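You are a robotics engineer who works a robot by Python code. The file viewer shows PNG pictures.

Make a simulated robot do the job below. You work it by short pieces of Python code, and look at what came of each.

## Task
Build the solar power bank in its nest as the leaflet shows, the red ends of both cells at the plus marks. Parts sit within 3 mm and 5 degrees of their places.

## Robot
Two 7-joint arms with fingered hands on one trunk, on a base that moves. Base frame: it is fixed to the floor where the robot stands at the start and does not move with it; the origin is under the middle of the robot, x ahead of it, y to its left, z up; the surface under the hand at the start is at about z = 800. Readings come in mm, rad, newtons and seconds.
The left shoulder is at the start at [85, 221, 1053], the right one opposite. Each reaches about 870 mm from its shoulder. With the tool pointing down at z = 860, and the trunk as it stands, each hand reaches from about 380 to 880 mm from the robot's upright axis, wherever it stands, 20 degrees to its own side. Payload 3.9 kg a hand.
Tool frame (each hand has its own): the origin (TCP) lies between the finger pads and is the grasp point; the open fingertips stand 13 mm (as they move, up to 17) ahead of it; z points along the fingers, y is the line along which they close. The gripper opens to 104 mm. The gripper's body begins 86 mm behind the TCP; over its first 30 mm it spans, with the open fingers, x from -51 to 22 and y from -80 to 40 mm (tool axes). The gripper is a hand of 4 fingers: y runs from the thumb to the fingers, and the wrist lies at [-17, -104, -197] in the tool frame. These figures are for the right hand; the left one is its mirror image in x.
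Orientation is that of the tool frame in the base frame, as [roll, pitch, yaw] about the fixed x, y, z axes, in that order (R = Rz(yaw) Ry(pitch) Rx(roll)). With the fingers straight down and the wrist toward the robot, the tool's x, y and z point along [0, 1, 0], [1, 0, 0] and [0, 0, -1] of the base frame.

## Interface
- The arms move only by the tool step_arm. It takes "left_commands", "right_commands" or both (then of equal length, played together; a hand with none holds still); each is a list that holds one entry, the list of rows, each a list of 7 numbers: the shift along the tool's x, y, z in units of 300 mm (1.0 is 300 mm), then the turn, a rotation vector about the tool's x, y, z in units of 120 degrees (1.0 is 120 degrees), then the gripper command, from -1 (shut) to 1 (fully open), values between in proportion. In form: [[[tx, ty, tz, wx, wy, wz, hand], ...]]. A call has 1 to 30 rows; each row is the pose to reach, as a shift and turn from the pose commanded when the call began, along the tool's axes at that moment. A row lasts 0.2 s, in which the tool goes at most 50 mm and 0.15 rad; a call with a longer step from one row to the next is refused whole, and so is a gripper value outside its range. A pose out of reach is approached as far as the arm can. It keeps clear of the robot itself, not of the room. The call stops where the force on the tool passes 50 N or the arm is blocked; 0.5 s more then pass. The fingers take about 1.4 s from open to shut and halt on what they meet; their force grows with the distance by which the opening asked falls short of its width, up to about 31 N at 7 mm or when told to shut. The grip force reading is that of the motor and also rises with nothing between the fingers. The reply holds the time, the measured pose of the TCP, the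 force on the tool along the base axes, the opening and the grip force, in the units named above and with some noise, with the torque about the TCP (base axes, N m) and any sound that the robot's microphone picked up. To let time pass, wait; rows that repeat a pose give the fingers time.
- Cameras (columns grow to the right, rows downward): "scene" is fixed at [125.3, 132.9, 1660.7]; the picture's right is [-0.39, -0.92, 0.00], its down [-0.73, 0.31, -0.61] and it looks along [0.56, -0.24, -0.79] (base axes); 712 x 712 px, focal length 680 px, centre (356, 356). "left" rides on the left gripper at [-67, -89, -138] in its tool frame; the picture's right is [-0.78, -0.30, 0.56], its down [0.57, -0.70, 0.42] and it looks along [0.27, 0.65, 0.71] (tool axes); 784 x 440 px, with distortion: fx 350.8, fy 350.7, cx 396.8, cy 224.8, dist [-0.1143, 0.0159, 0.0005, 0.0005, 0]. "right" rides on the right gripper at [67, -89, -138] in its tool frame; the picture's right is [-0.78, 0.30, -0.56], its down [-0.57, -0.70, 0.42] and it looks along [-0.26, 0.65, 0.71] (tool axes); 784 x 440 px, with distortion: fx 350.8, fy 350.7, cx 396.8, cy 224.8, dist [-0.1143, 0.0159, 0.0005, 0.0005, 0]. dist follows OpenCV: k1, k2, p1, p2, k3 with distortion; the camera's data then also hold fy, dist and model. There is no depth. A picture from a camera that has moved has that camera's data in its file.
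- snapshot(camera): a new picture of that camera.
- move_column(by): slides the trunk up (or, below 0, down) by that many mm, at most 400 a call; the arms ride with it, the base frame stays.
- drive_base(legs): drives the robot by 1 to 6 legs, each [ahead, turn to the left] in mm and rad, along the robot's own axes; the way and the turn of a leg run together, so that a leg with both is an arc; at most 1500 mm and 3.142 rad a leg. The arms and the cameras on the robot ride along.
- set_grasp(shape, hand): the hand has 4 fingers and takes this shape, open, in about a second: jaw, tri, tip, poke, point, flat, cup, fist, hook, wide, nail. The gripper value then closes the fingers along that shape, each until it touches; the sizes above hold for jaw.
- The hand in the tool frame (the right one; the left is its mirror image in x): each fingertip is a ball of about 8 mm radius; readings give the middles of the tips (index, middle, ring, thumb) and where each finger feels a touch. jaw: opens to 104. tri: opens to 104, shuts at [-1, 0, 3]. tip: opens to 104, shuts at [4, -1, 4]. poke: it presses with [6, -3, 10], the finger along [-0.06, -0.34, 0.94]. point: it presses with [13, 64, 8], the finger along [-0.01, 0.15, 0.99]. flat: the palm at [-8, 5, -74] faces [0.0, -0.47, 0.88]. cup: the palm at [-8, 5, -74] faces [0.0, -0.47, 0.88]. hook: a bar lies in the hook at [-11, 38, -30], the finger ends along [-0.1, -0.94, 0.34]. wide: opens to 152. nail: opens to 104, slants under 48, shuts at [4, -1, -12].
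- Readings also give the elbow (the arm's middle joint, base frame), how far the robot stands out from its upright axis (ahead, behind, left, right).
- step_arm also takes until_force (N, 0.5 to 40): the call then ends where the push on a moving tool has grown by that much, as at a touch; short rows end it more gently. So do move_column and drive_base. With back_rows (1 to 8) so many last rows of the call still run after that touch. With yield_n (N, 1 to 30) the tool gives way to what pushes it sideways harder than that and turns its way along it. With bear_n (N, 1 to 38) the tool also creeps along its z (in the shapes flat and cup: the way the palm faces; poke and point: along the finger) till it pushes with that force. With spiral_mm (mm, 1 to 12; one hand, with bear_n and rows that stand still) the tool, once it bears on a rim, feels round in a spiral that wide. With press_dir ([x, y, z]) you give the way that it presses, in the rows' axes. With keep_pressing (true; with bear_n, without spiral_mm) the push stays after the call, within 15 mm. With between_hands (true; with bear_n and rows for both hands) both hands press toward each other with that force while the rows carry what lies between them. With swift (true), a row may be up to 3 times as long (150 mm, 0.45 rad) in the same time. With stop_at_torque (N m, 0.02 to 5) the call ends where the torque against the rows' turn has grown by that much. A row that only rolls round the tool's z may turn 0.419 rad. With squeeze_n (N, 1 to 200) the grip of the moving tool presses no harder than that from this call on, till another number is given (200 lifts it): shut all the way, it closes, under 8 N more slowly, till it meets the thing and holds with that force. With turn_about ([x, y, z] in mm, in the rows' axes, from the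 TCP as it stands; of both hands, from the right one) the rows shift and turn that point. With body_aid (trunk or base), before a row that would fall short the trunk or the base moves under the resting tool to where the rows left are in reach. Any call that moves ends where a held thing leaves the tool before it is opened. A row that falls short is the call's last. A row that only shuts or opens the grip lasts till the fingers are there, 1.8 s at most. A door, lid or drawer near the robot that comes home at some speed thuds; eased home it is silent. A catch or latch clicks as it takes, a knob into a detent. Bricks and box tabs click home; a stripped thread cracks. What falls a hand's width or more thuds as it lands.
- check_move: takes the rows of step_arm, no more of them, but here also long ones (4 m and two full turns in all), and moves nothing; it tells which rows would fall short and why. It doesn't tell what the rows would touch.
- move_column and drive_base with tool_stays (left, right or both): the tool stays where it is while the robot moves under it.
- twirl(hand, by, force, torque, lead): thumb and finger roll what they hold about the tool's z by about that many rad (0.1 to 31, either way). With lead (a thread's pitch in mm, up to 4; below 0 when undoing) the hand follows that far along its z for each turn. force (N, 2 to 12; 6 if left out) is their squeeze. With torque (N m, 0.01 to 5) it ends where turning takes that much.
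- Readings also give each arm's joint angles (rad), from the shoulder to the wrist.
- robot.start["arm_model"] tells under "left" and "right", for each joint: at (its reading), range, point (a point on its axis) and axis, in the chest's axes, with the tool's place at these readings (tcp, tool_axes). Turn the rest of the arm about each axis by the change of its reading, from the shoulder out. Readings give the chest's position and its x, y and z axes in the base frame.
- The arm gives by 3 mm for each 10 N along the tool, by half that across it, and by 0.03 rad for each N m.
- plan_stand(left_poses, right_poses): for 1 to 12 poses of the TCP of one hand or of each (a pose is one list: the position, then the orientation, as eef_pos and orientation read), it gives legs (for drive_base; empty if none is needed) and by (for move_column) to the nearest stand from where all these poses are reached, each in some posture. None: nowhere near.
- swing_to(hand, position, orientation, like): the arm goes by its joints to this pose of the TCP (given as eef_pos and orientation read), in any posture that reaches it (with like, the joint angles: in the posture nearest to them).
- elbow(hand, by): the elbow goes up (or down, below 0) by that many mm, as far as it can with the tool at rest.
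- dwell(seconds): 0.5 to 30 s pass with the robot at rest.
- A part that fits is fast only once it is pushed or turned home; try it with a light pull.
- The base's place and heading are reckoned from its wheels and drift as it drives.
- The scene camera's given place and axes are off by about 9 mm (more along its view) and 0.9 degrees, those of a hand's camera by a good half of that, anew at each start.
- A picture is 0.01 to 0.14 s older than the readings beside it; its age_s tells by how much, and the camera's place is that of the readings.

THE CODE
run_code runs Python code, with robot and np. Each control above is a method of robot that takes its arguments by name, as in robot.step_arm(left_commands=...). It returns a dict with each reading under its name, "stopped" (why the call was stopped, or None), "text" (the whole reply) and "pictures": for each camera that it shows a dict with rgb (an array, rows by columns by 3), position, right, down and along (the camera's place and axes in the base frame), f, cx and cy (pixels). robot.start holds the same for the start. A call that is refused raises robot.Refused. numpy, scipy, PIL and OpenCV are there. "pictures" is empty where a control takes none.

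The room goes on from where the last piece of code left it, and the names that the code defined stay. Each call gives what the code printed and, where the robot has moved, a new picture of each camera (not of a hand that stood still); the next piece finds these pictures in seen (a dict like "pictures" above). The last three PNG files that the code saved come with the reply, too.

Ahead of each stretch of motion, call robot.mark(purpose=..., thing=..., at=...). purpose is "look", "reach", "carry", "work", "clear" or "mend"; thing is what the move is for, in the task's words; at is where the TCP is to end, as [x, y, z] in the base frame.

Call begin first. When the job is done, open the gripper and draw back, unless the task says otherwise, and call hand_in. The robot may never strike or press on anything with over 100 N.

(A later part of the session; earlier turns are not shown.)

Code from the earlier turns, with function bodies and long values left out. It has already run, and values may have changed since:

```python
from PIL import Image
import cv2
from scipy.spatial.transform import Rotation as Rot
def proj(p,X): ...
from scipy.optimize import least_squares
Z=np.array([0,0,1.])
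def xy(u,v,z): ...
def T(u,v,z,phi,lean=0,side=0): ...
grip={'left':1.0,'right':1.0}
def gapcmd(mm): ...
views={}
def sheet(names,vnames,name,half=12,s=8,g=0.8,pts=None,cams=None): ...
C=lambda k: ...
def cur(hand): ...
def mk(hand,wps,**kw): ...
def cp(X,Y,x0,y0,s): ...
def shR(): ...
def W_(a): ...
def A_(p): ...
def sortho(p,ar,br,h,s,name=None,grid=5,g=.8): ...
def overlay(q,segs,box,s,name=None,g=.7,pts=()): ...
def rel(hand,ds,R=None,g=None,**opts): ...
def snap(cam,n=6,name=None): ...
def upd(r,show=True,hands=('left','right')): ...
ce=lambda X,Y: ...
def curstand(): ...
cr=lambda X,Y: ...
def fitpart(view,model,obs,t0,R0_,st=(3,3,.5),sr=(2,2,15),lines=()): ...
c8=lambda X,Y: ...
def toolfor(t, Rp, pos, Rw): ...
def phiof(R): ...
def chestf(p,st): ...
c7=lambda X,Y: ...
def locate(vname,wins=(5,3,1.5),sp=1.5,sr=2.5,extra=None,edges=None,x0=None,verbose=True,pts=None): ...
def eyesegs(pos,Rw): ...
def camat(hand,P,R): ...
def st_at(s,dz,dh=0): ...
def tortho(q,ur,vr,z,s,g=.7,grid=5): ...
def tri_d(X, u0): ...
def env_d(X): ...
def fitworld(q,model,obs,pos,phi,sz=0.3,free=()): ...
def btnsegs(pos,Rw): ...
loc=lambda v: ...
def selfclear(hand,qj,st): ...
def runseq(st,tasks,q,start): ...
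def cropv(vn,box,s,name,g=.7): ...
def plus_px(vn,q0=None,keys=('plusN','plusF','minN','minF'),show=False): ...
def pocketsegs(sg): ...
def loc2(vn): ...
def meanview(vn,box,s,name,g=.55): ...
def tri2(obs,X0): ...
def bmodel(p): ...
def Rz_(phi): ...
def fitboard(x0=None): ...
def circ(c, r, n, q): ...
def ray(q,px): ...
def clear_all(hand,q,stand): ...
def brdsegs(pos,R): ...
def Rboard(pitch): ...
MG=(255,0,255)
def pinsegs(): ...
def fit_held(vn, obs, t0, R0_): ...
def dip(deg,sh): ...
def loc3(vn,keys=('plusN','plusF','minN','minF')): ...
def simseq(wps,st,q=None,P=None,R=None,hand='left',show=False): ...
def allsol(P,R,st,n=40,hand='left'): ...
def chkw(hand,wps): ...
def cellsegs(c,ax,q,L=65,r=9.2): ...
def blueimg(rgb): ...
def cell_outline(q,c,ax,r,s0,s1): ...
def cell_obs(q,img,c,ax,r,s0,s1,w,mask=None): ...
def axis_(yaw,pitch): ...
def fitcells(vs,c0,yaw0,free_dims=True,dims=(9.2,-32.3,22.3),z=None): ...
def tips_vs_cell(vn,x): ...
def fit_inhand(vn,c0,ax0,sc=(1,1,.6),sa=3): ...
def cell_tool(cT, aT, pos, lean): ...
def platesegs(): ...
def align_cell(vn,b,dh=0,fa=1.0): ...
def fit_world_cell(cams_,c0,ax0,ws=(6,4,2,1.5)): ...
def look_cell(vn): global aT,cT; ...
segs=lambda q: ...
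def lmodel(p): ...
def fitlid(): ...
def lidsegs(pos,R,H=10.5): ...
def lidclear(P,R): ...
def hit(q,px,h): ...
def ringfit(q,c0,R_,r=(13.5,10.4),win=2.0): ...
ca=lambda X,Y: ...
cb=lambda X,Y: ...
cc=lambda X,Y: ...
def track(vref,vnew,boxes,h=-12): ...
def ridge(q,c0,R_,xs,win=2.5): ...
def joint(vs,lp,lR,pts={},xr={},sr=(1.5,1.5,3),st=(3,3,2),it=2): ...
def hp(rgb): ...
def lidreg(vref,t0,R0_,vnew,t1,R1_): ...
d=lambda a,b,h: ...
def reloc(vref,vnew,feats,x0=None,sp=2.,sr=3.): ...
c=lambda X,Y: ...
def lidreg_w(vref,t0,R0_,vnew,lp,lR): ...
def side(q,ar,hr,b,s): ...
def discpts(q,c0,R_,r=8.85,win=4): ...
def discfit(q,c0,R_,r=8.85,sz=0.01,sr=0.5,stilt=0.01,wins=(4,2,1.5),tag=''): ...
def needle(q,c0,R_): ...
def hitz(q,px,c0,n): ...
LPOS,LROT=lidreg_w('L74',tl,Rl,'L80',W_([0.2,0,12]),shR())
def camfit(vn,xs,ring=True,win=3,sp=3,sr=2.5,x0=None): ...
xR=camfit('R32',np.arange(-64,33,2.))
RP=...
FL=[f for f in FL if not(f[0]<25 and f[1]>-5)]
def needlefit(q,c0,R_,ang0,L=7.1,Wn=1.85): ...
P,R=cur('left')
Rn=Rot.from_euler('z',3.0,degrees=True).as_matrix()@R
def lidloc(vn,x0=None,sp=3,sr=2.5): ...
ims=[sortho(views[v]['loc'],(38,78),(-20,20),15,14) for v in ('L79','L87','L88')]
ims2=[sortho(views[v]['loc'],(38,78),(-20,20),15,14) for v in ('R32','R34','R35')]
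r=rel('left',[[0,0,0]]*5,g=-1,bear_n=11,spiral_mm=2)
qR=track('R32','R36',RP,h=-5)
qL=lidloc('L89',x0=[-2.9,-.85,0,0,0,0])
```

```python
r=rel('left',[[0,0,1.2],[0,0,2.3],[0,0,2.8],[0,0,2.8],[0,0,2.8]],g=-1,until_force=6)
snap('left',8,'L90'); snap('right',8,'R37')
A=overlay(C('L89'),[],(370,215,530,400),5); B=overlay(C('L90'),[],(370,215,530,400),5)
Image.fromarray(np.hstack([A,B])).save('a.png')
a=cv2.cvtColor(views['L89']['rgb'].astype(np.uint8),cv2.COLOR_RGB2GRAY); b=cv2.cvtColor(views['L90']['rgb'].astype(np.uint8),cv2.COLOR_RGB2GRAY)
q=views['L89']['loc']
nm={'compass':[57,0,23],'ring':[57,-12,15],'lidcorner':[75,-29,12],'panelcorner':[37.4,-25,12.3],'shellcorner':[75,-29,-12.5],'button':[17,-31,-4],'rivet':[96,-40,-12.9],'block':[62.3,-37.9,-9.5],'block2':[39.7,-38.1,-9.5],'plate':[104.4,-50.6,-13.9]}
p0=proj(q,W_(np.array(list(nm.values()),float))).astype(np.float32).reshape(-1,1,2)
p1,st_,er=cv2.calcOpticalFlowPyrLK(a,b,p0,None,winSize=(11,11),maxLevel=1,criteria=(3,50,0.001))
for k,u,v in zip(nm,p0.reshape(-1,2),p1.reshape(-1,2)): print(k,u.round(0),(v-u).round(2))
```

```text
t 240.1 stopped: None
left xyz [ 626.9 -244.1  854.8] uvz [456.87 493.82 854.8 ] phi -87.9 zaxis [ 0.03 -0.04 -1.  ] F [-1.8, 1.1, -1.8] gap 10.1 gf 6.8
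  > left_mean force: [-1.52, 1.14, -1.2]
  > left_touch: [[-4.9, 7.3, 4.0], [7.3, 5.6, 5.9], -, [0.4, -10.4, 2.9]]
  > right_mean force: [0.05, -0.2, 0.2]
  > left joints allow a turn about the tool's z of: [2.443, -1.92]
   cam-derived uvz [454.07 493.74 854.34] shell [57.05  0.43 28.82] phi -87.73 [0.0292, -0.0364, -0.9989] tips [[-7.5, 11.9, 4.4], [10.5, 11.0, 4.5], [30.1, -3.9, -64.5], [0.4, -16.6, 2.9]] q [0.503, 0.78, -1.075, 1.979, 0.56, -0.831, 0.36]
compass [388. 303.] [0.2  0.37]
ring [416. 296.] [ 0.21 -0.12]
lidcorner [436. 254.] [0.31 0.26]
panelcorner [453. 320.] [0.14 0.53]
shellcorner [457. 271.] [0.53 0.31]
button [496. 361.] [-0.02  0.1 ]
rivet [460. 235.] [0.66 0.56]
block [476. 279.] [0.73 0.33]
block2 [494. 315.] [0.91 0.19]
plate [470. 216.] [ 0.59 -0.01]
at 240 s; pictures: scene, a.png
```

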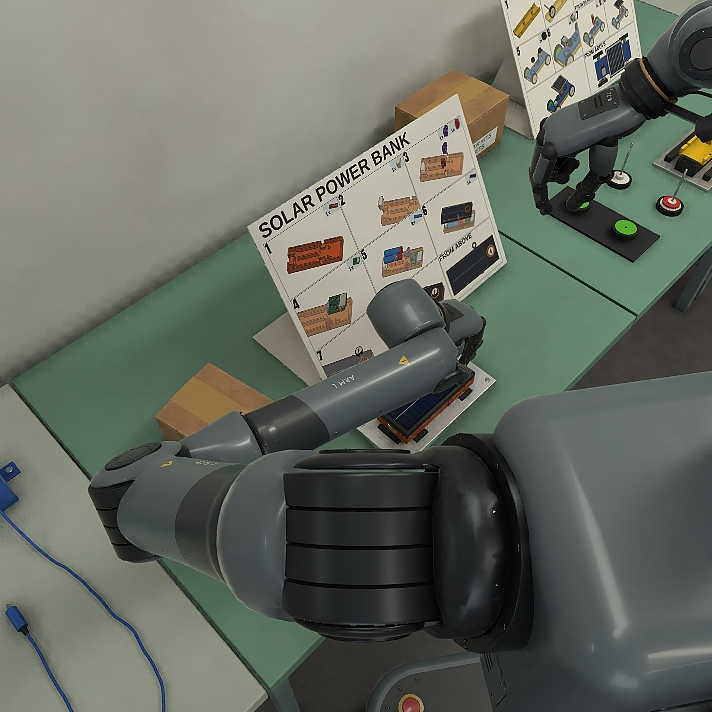

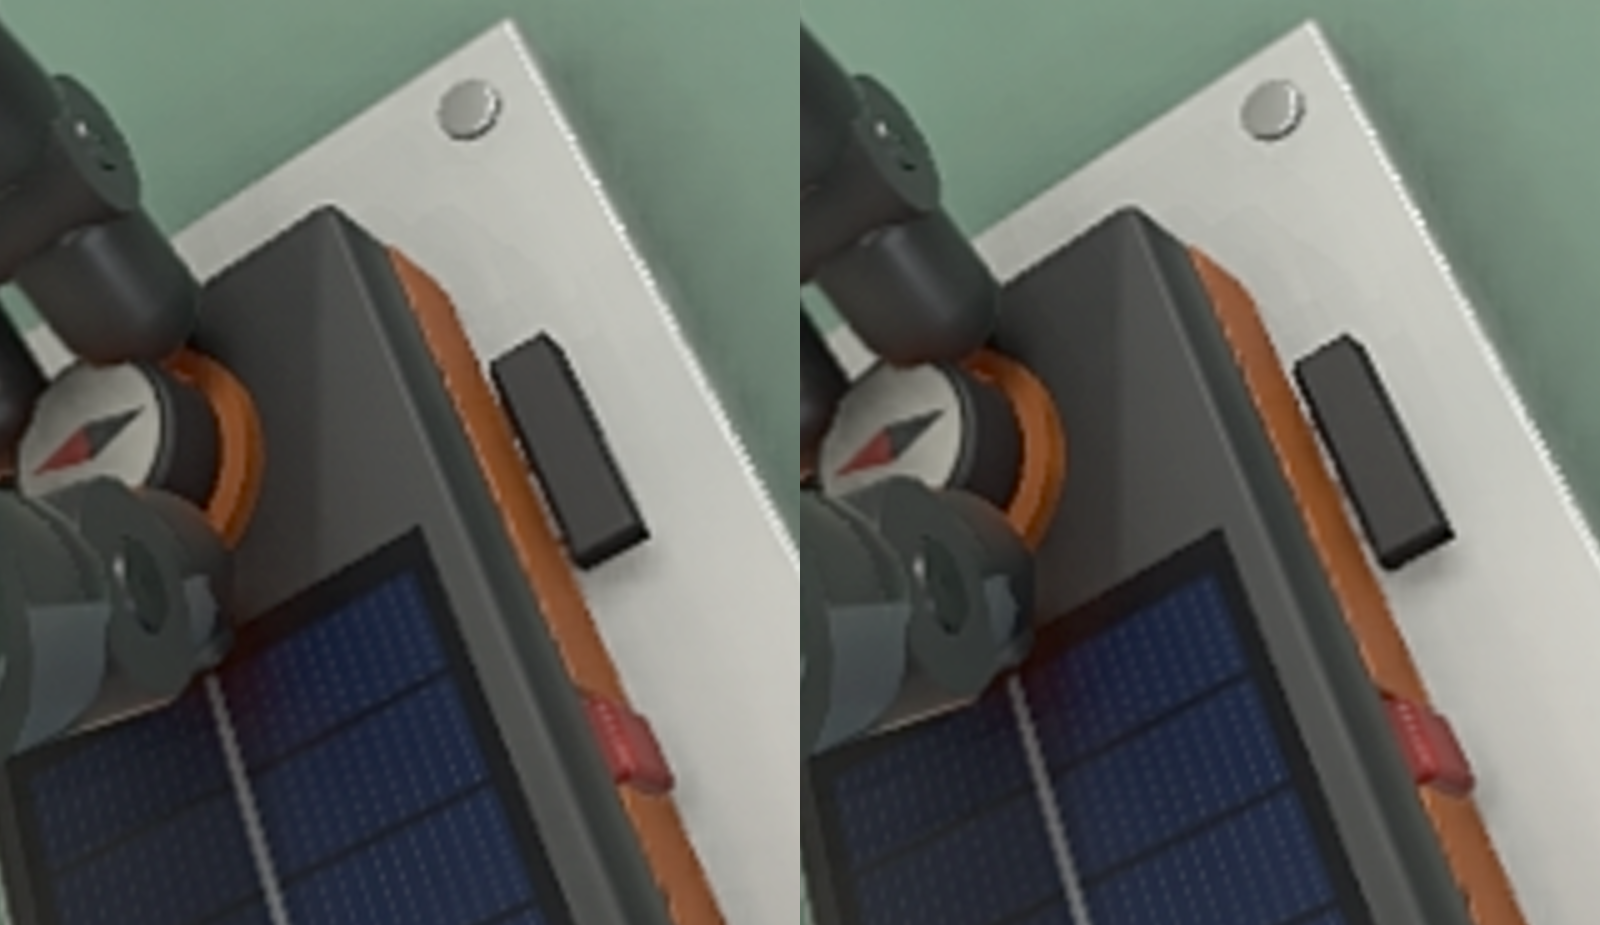

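```python
robot.mark(purpose='clear',thing='compass',at=[round(float(x)) for x in W_([57,0,60])])
g2=gapcmd(30)
r=rel('left',[d(-0.7,-0.6,-1.6),d(-0.7,-0.6,-1.6),d(-0.7,-0.6,-1.6)],g=[-1,-1,g2])
print(r['left_touch'] if 'left_touch' in r else None)
snap('left',6,'L91')
overlay(C('L91'),[],(340,215,530,400),5,'a.png')
```

```text
t 242.1 stopped: None
left xyz [ 627.1 -243.3  854.1] uvz [456.2 494.3 854.1] phi -87.9 zaxis [ 0.03 -0.04 -1.  ] F [-0.5, 0.3, 0.8] gap 34.6 gf 0.0
  > left_mean force: [-0.3, 0.16, 1.11]
  > left_touch: [-, -, -, [-4.4, -31.8, 13.9]]
  > right_mean force: [0.04, 0.14, -0.22]
  > left joints allow a turn about the tool's z of: [2.443, -1.92]
   cam-derived uvz [453.23 492.97 852.52] shell [56.21 -0.34 27.  ] phi -87.62 [0.0298, -0.0384, -0.9988] tips [[-8.4, 22.9, 4.3], [10.2, 23.4, 4.1], [29.8, -7.2, -53.3], [-0.3, -29.4, 2.6]] q [0.499, 0.78, -1.077, 1.981, 0.557, -0.829, 0.36]
[None, None, None, [-4.4, -31.8, 13.9]]
at 242 s; pictures: scene, left, a.png
```

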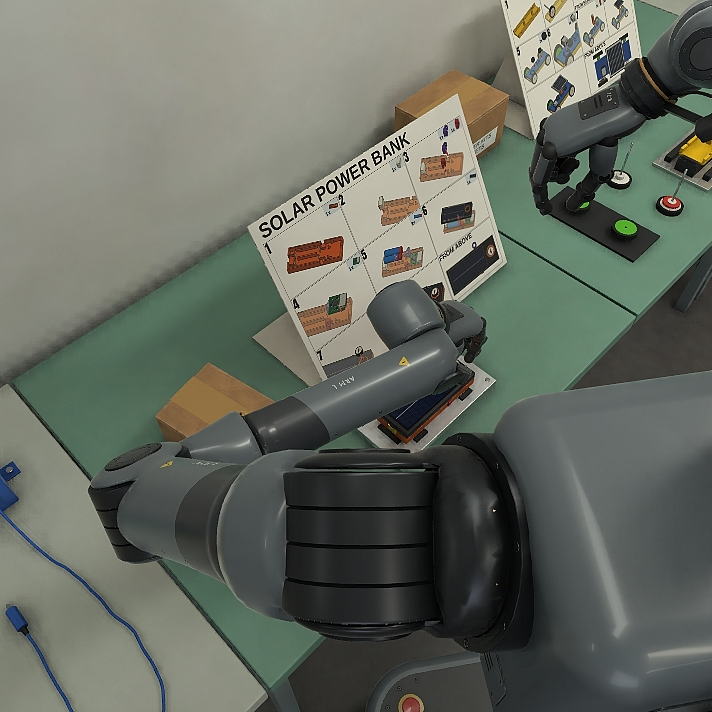

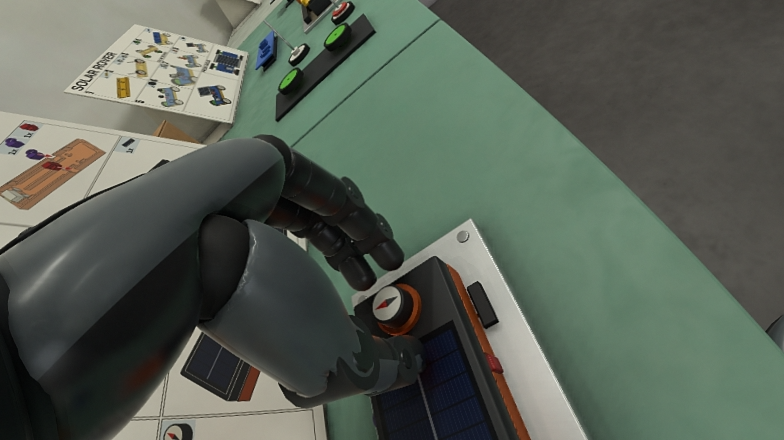

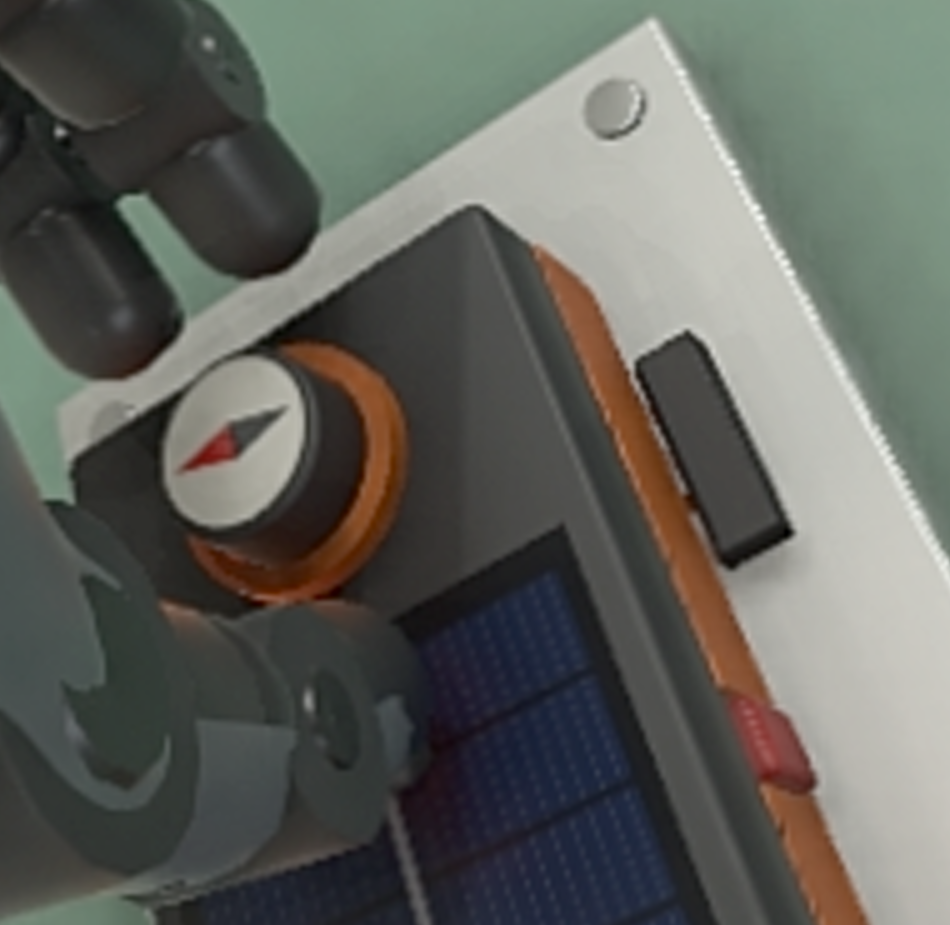

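```python
r=rel('left',[d(0,0,6),d(0,0,20),d(-4,0,40),d(-12,-3,58)],g=[g2,g2,gapcmd(40),gapcmd(55)])
snap('left',8,'L92'); snap('right',8,'R38')
overlay(C('L92'),[],(340,230,540,440),5,'a.png')
overlay(C('R38'),[],(180,160,320,330),7,'b.png',g=0.6)
```

```text
t 243.4 stopped: None
left xyz [ 619.9 -234.4  910.4] uvz [445.28 490.86 910.4 ] phi -87.9 zaxis [ 0.03 -0.04 -1.  ] F [0.0, 0.1, -0.6] gap 52.6 gf 0.1
  > left joints allow a turn about the tool's z of: [2.269, -1.745]
   cam-derived uvz [441.45 489.4  911.68] shell [44.41 -3.89 86.16] phi -87.62 [0.0313, -0.0385, -0.9988] tips [[-9.8, 35.3, 3.6], [10.9, 34.9, 3.8], [29.8, -7.2, -53.3], [0.5, -36.2, 3.0]] q [0.527, 0.869, -1.011, 2.147, 0.63, -0.932, 0.391]
at 243 s; pictures: scene, left, a.png, b.png
```

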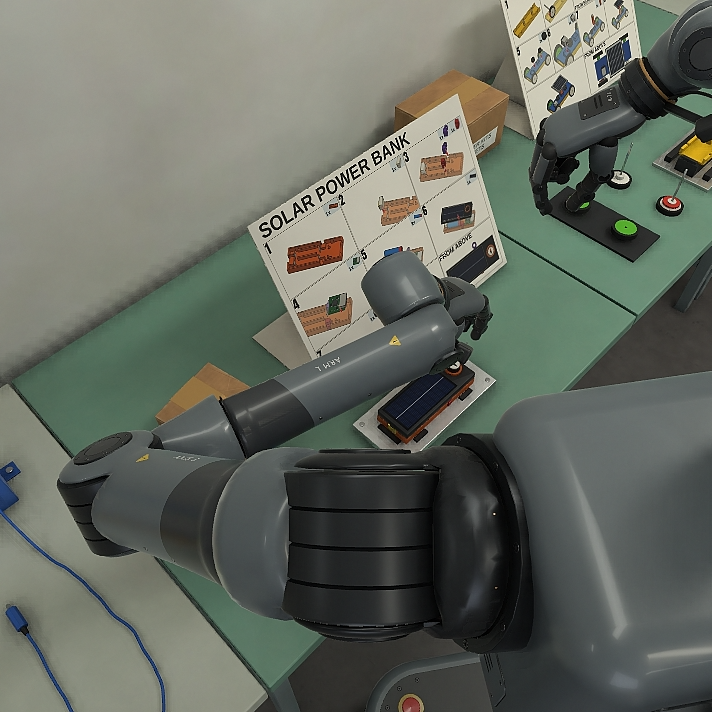

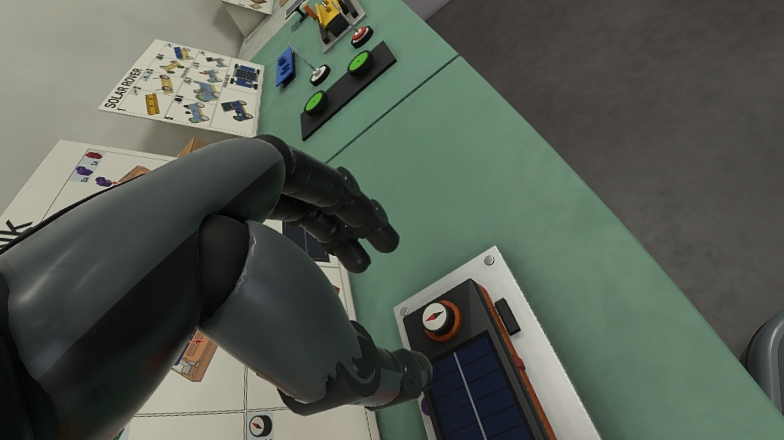

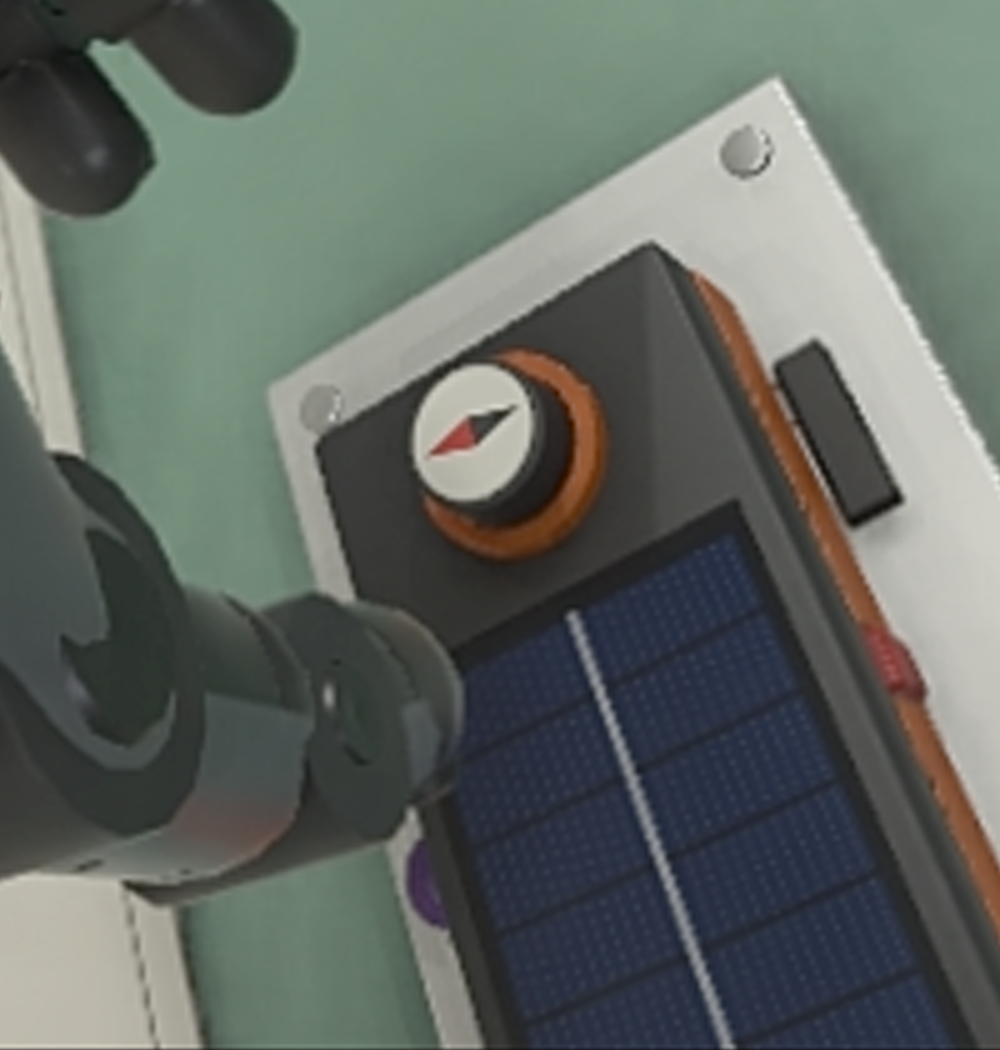

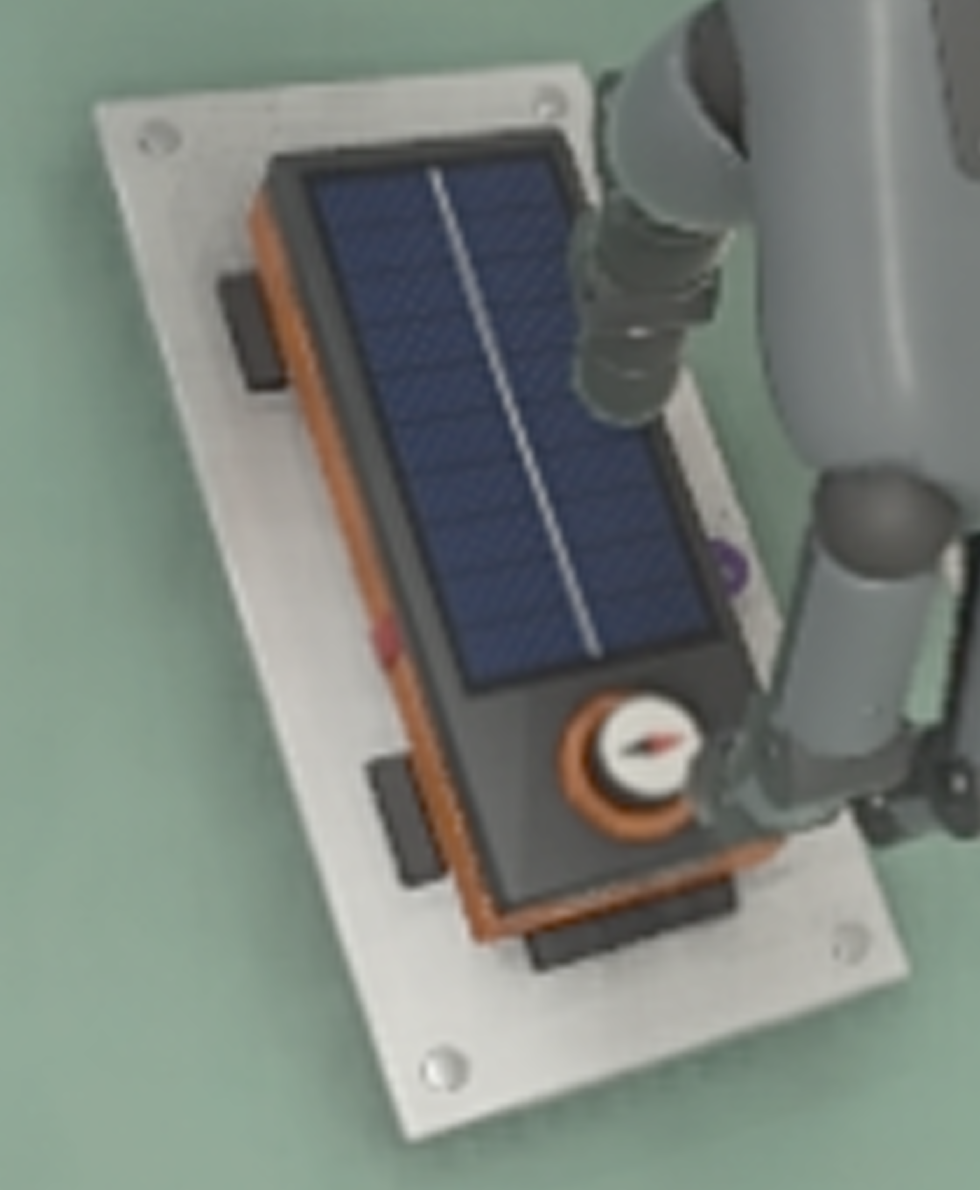

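```python
views['R38'].pop('loc',None)
x=camfit('R38',np.arange(-64,33,2.),x0=xR)
res={}
for v in ('L91','L92'):
    F=[(a,b,12.3,4.5) for a in (33,24,15,6,-3) for b in (-21,-12,-3,6,15) if not((a>20 and b>-5 and v=='L91') or (a>20 and b>8))]+[(56.9+12*np.cos(t),12*np.sin(t),15,2.2) for t in np.radians(np.arange(-160,-60,15))]
    q=reloc('L79',v,F,x0=[-1.5,-.5,1,0,0,0],sp=3,sr=2.5)
    c_,R_c,rr=discfit(q,W_([57,0,23]),shR(),r=8.65,sz=3,sr=.05,stilt=5,wins=(4,2,1.5),tag=v); print(A_(c_),needlefit(q,c_,shR(),0)); res[v]=(q,proj(q,c_)[0])
qR=views['R38']['loc']; pR=cp(650,745,180,160,7)
for v in res: print(v,A_(tri2([res[v],(qR,pR)],W_([57,0,23]))[0]))
# compass height on the table: bottom silhouette in L83 / L82
for v,cx,pts_ in (('L83',xy(19.56,449.19,810),[(480,415),(462,480),(410,527),(465,370)]),('L82',xy(19.45,450.26,810),[(487,440),(468,505),(415,550),(472,390)])):
    q=C(v); f=lambda H:[np.linalg.norm((hitz(q,cp(*p,320,220,5),cx-[0,0,H[0]],Z)-cx)[:2])-9.8 for p in pts_]
    s=least_squares(f,[10.]); print(v,'height to lower bevel',s.x,s.fun.round(2))
# case in nest
qn=reloc('L80','L92',[(96,-40.1,-12.9,5.5),(104.4,-50.6,-13.9,4),(62.3,-37.9,-9.5,3),(39.7,-38.1,-9.5,3),(105.3,48.6,-13.9,3)],sp=3,sr=1)
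t_,R_=joint({'L92':qn},LPOS,LROT,xr={'L92':np.arange(-20,33,2.)},sr=(.3,.3,2),st=(3,3,.3))
ims=[sortho(res['L92'][0],(38,78),(-20,20),23,14),sortho(qR,(38,78),(-20,20),23,14)]
Image.fromarray(np.hstack(ims)).save('a.png')
```

```text
R38 101 [-0.94 -2.47  5.04 -0.14 -0.16  0.35] 0.66
L91 dx [-2.65 -0.69  1.7   1.85 -2.77 -1.36] rms 0.096 ref 0.164 tool [55.89 -2.76 28.87] read [56.21 -0.34 27.  ]
L91 n 46 r 8.65 tilt [0.54 0.55] rms 0.42 [56.68 -0.05 23.97] (array([ 0.02, -0.26]), np.float64(-0.8), np.float64(0.43))
L92 dx [-1.34  0.17  1.19  0.25  0.72 -0.14] rms 0.086 ref 0.169 tool [43.71 -5.15 87.26] read [44.41 -3.89 86.16]
L92 n 48 r 8.66 tilt [-0.98 -0.67] rms 0.31 [55.94 -0.59 25.54] (array([0.03, 0.12]), np.float64(-0.6), np.float64(0.42))
L91 [56.7  -0.06 23.93]
L92 [56.75 -0.03 24.03]
L83 height to lower bevel [10.54] [ 0.11 -0.11 -0.04  0.14]
L82 height to lower bevel [10.21] [-0.01 -0.05  0.05  0.08]
L92 dx [ 1.56 -4.22 -4.16  0.02 -0.22  0.04] rms 0.137 ref 0.172 tool [48.91 -3.96 82.02] read [44.41 -3.89 86.16]
['L92'] n {'L92': 65} lid [ 2.39 -0.62 11.86] rot [-0.07  0.2   0.51] rms 0.75
at 243 s; pictures: a.png
```

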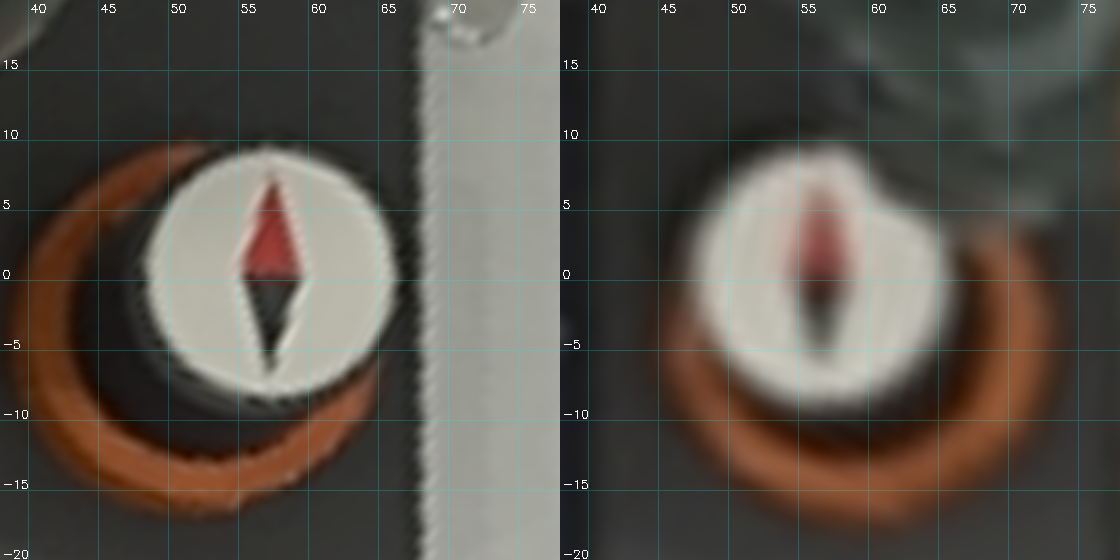

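```python
wl=[T(395,480,930,-98,1)+(1,),T(335,478,940,-112,0)+(1,)]
simseq(wl,curstand())
rows,ps=mk('left',wl,smooth=0.5)
rr=[[0,0,0,0,0,0,1.0] for _ in rows]
rows=rows+[rows[-1]]*2; rr=rr+[rr[-1]]*2
c_=robot.check_move(left_commands=[rows],right_commands=[rr]); print(len(rows),c_['text'].split('\n')[0])
if 'every row' in c_['text']:
    robot.mark(purpose='clear',thing='solar power bank',at=[round(float(x)) for x in wl[-1][0]])
    r=upd(robot.step_arm(left_commands=[rows],right_commands=[rr])); grip['left']=grip['right']=1
    snap('left',8,'L93'); snap('right',8,'R39'); snap('scene',8,'S15')
    overlay(C('R39'),[],(180,160,320,330),7,'a.png',g=0.6)
    overlay(views['S15'],[],(340,330,510,480),6,'b.png',g=0.7)
    overlay(C('L93'),[],(0,0,784,440),1.6,'c.png',g=0.7)
```

```text
n 5 clear (126, 'leaflet', 'fing') err 0.0 self 121 jmargin 0.13 3 q [ 0.55  1.31 -0.94  2.39  1.28 -0.8  -0.22]
9 every row is in reach
t 245.2 stopped: None
left xyz [ 570.1 -139.9  941.8] uvz [339.11 479.16 941.8 ] phi -112.4 zaxis [-0.   -0.01 -1.  ] F [0.5, 0.2, 0.0] gap 94.4 gf 0.1
right xyz [ 623.9 -351.8 1120.6] uvz [ 555.98  451.55 1120.6 ] phi 39.9 zaxis [-0.   -0.01 -1.  ] F [-0.8, 0.5, 0.7] gap 95.4 gf 0.1
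  > left_mean force: [-0.42, 0.28, -0.26]
  > right_mean force: [0.35, 0.17, -0.21]
  > left joints allow a turn about the tool's z of: [3.316, -1.92]
  > right joints allow a turn about the tool's z of: [0.349, -2.967]
   cam-derived uvz [335.73 478.55 942.23] shell [-61.33 -14.51 116.71] phi -112.10 [-0.0022, -0.0065, -1.0] tips [[-12.0, 53.3, 4.6], [11.3, 60.4, 3.8], [29.8, -7.2, -53.3], [-0.8, -60.2, 1.1]] q [0.536, 1.307, -0.918, 2.391, 1.286, -0.81, -0.227]
   cam-derived uvz [ 553.18  451.78 1120.51] shell [156.07 -41.75 294.99] phi 40.37 [-0.0032, -0.0079, -1.0] tips [[12.8, 54.0, 4.0], [-11.7, -3.3, -45.8], [-30.8, -8.0, -54.3], [-0.5, -60.4, 1.1]] q [1.946, 1.326, -1.799, 2.072, 2.239, -0.716, -0.492]
at 249 s; pictures: scene, right, left, a.png, b.png, c.png
```

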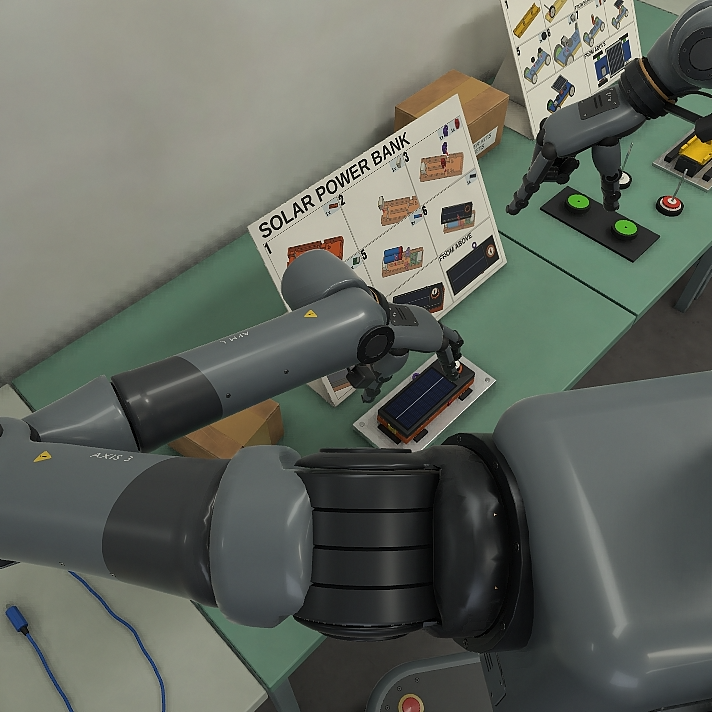

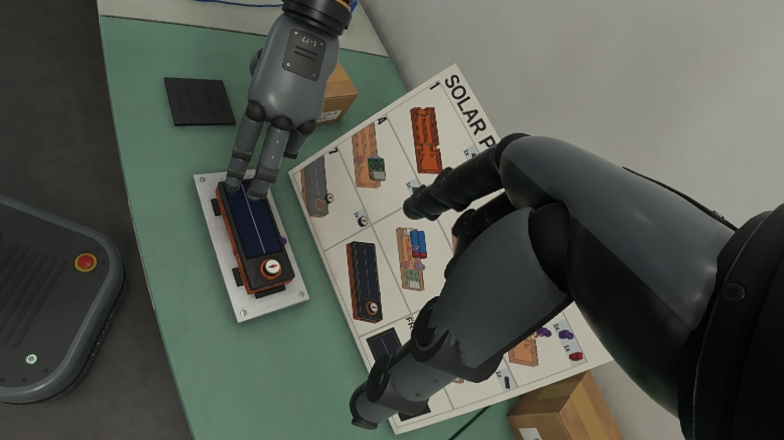

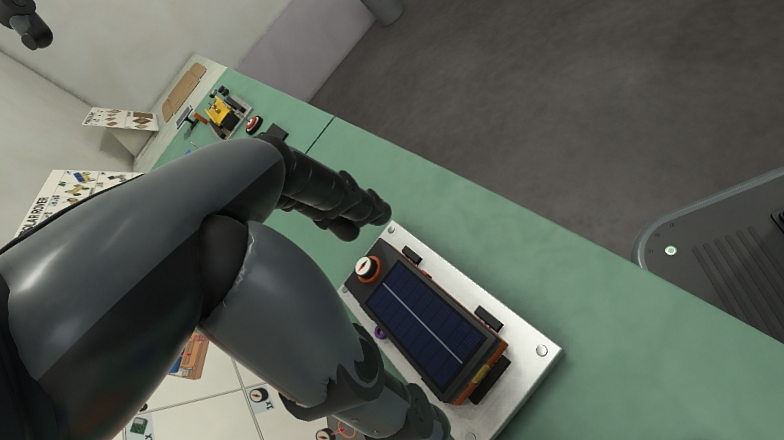

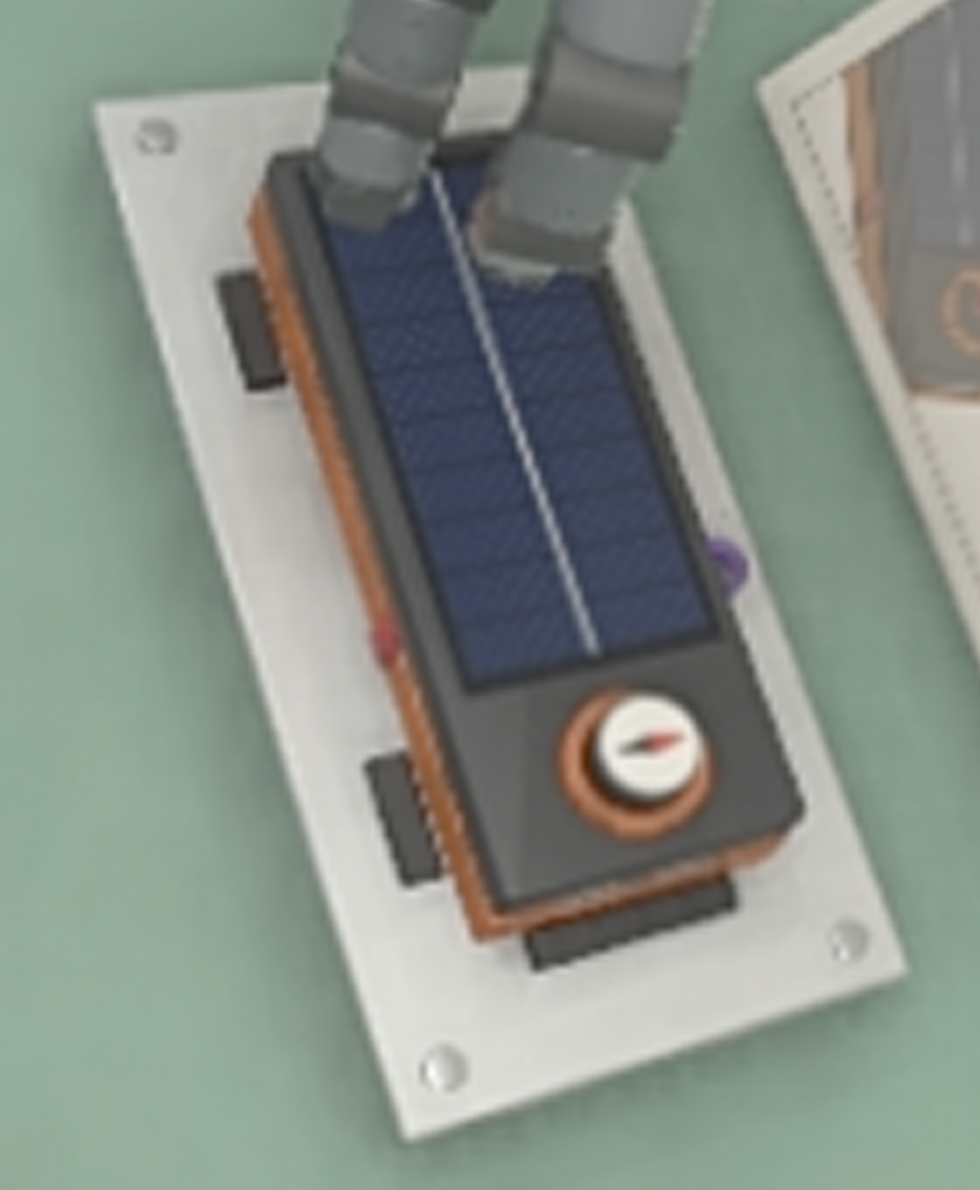

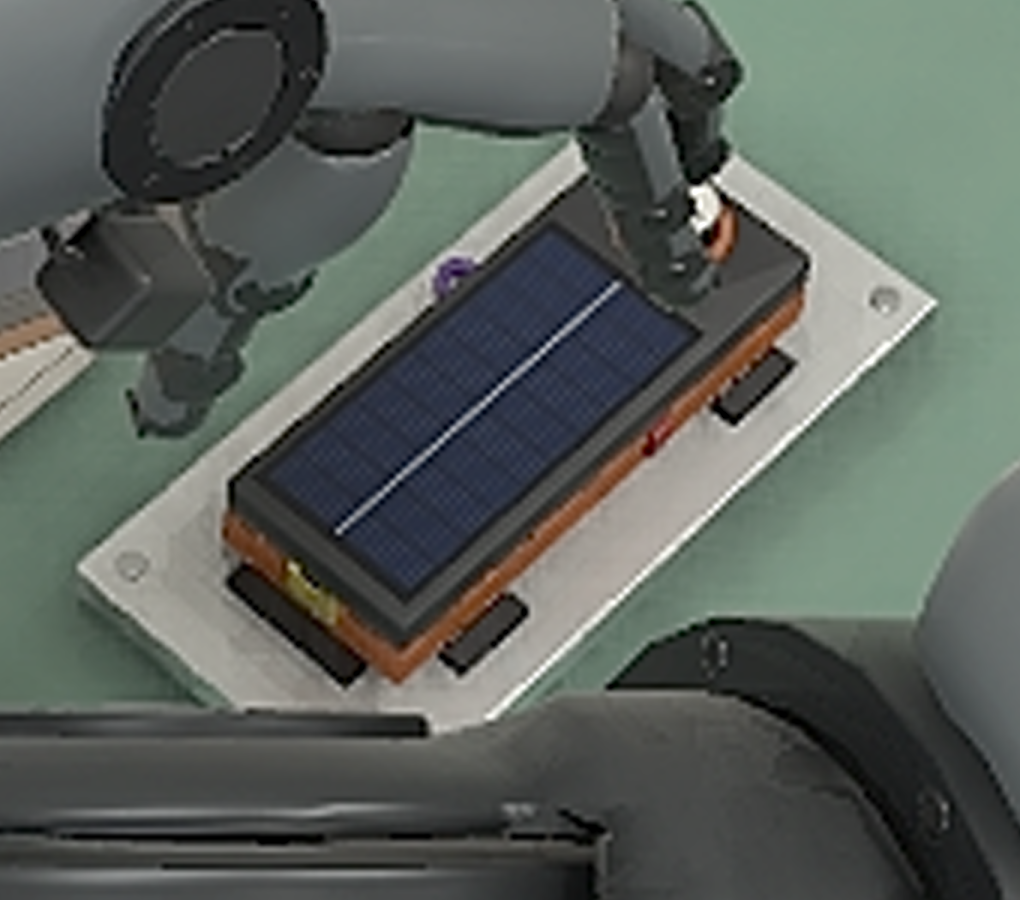

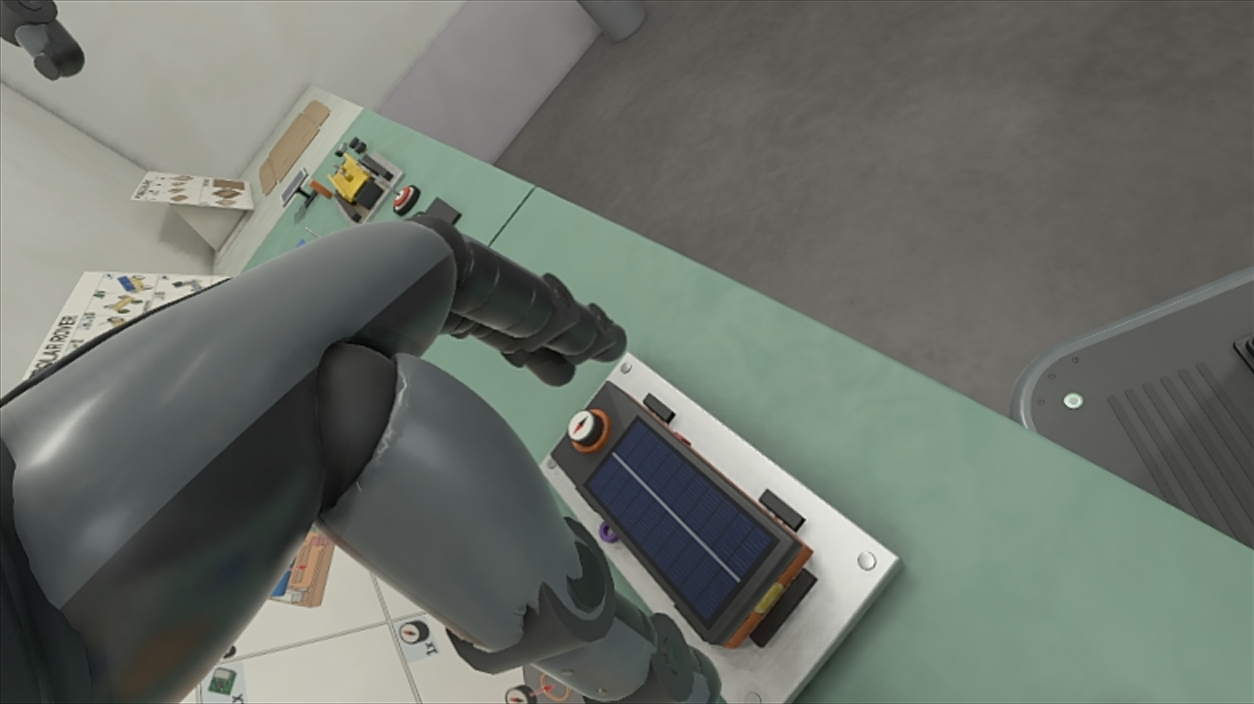

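```python
q=C('L93')
px={'PN':(626/1.6,368/1.6),'PF':(551/1.6,463/1.6),'MN':(867/1.6,560/1.6)}
rv={k:hit(q,v,-12.9) for k,v in px.items()}; print(rv)
gw={k:W_(v) for k,v in rv.items()}; gw['MF']=gw['MN']+gw['PF']-gw['PN']
t_,R_=joint({'L93':q},W_([1,0,12]),shR(),xr={'L93':np.arange(-64,33,2.)},sr=(.3,.3,2),st=(4,4,.3),it=4)
cn=(rv['PF']+rv['MN'])/2; dn=rv['PN']-rv['MN']
print('nest centre',cn,'angle',np.degrees(np.arctan2(dn[1],dn[0])),'case - nest',(A_(t_)-cn)[:2])
overlay(q,lidsegs(t_,R_),(330,210,580,440),4.5,'a.png',pts=[(MG,v) for v in gw.values()])
```

```text
{'PN': array([ 93.03, -39.47, -12.9 ]), 'PF': array([ 93.89,  40.54, -12.9 ]), 'MN': array([-95.88, -39.66, -12.9 ])}
['L93'] n {'L93': 114} lid [ 1.7   1.31 11.94] rot [ 0.08 -0.07 -0.01] rms 0.46
nest centre [ -0.99   0.44 -12.9 ] angle 0.05620770142617223 case - nest [2.7  0.87]
at 249 s; pictures: a.png
```

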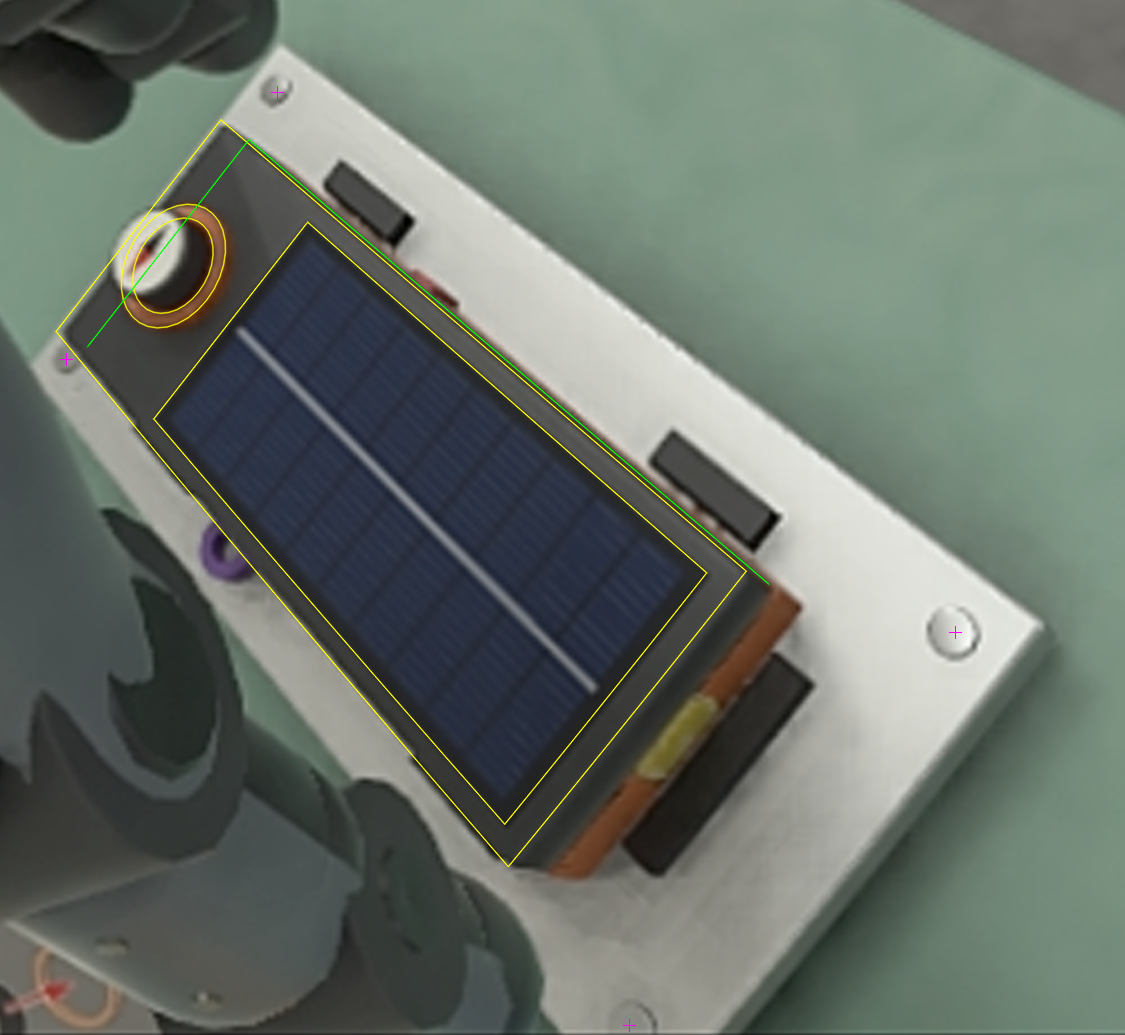

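```python
camfit('L93',np.arange(-64,33,2.),win=4,x0=np.r_[-shR()@[1.4,1.4,0],0,0,0]); camfit('R39',np.arange(-50,33,2.),x0=[-0.94,-2.47,5.04,0,0,0])
cams={'L93':views['L93']['loc'],'R39':views['R39']['loc'],'R38':views['R38']['loc'],'L92':res['L92'][0]}
gw={'PN':W_([93,-40.5,-12.9]),'PF':W_([93,39.5,-12.9]),'MN':W_([-96,-40.5,-12.9]),'MF':W_([-96,39.5,-12.9])}
org=sheet(list(gw),list(cams),'a.png',half=12,s=11,g=0.9,pts=gw,cams=cams)
overlay(cams['L93'],[],(440,320,530,420),11,'b.png',g=0.6)
```

```text
L93 111 [-2.62  1.88  1.7   0.2   0.47  0.66] 0.7
R39 99 [-1.7  -3.7   7.89 -0.    0.   -0.23] 0.62
at 249 s; pictures: a.png, b.png
```

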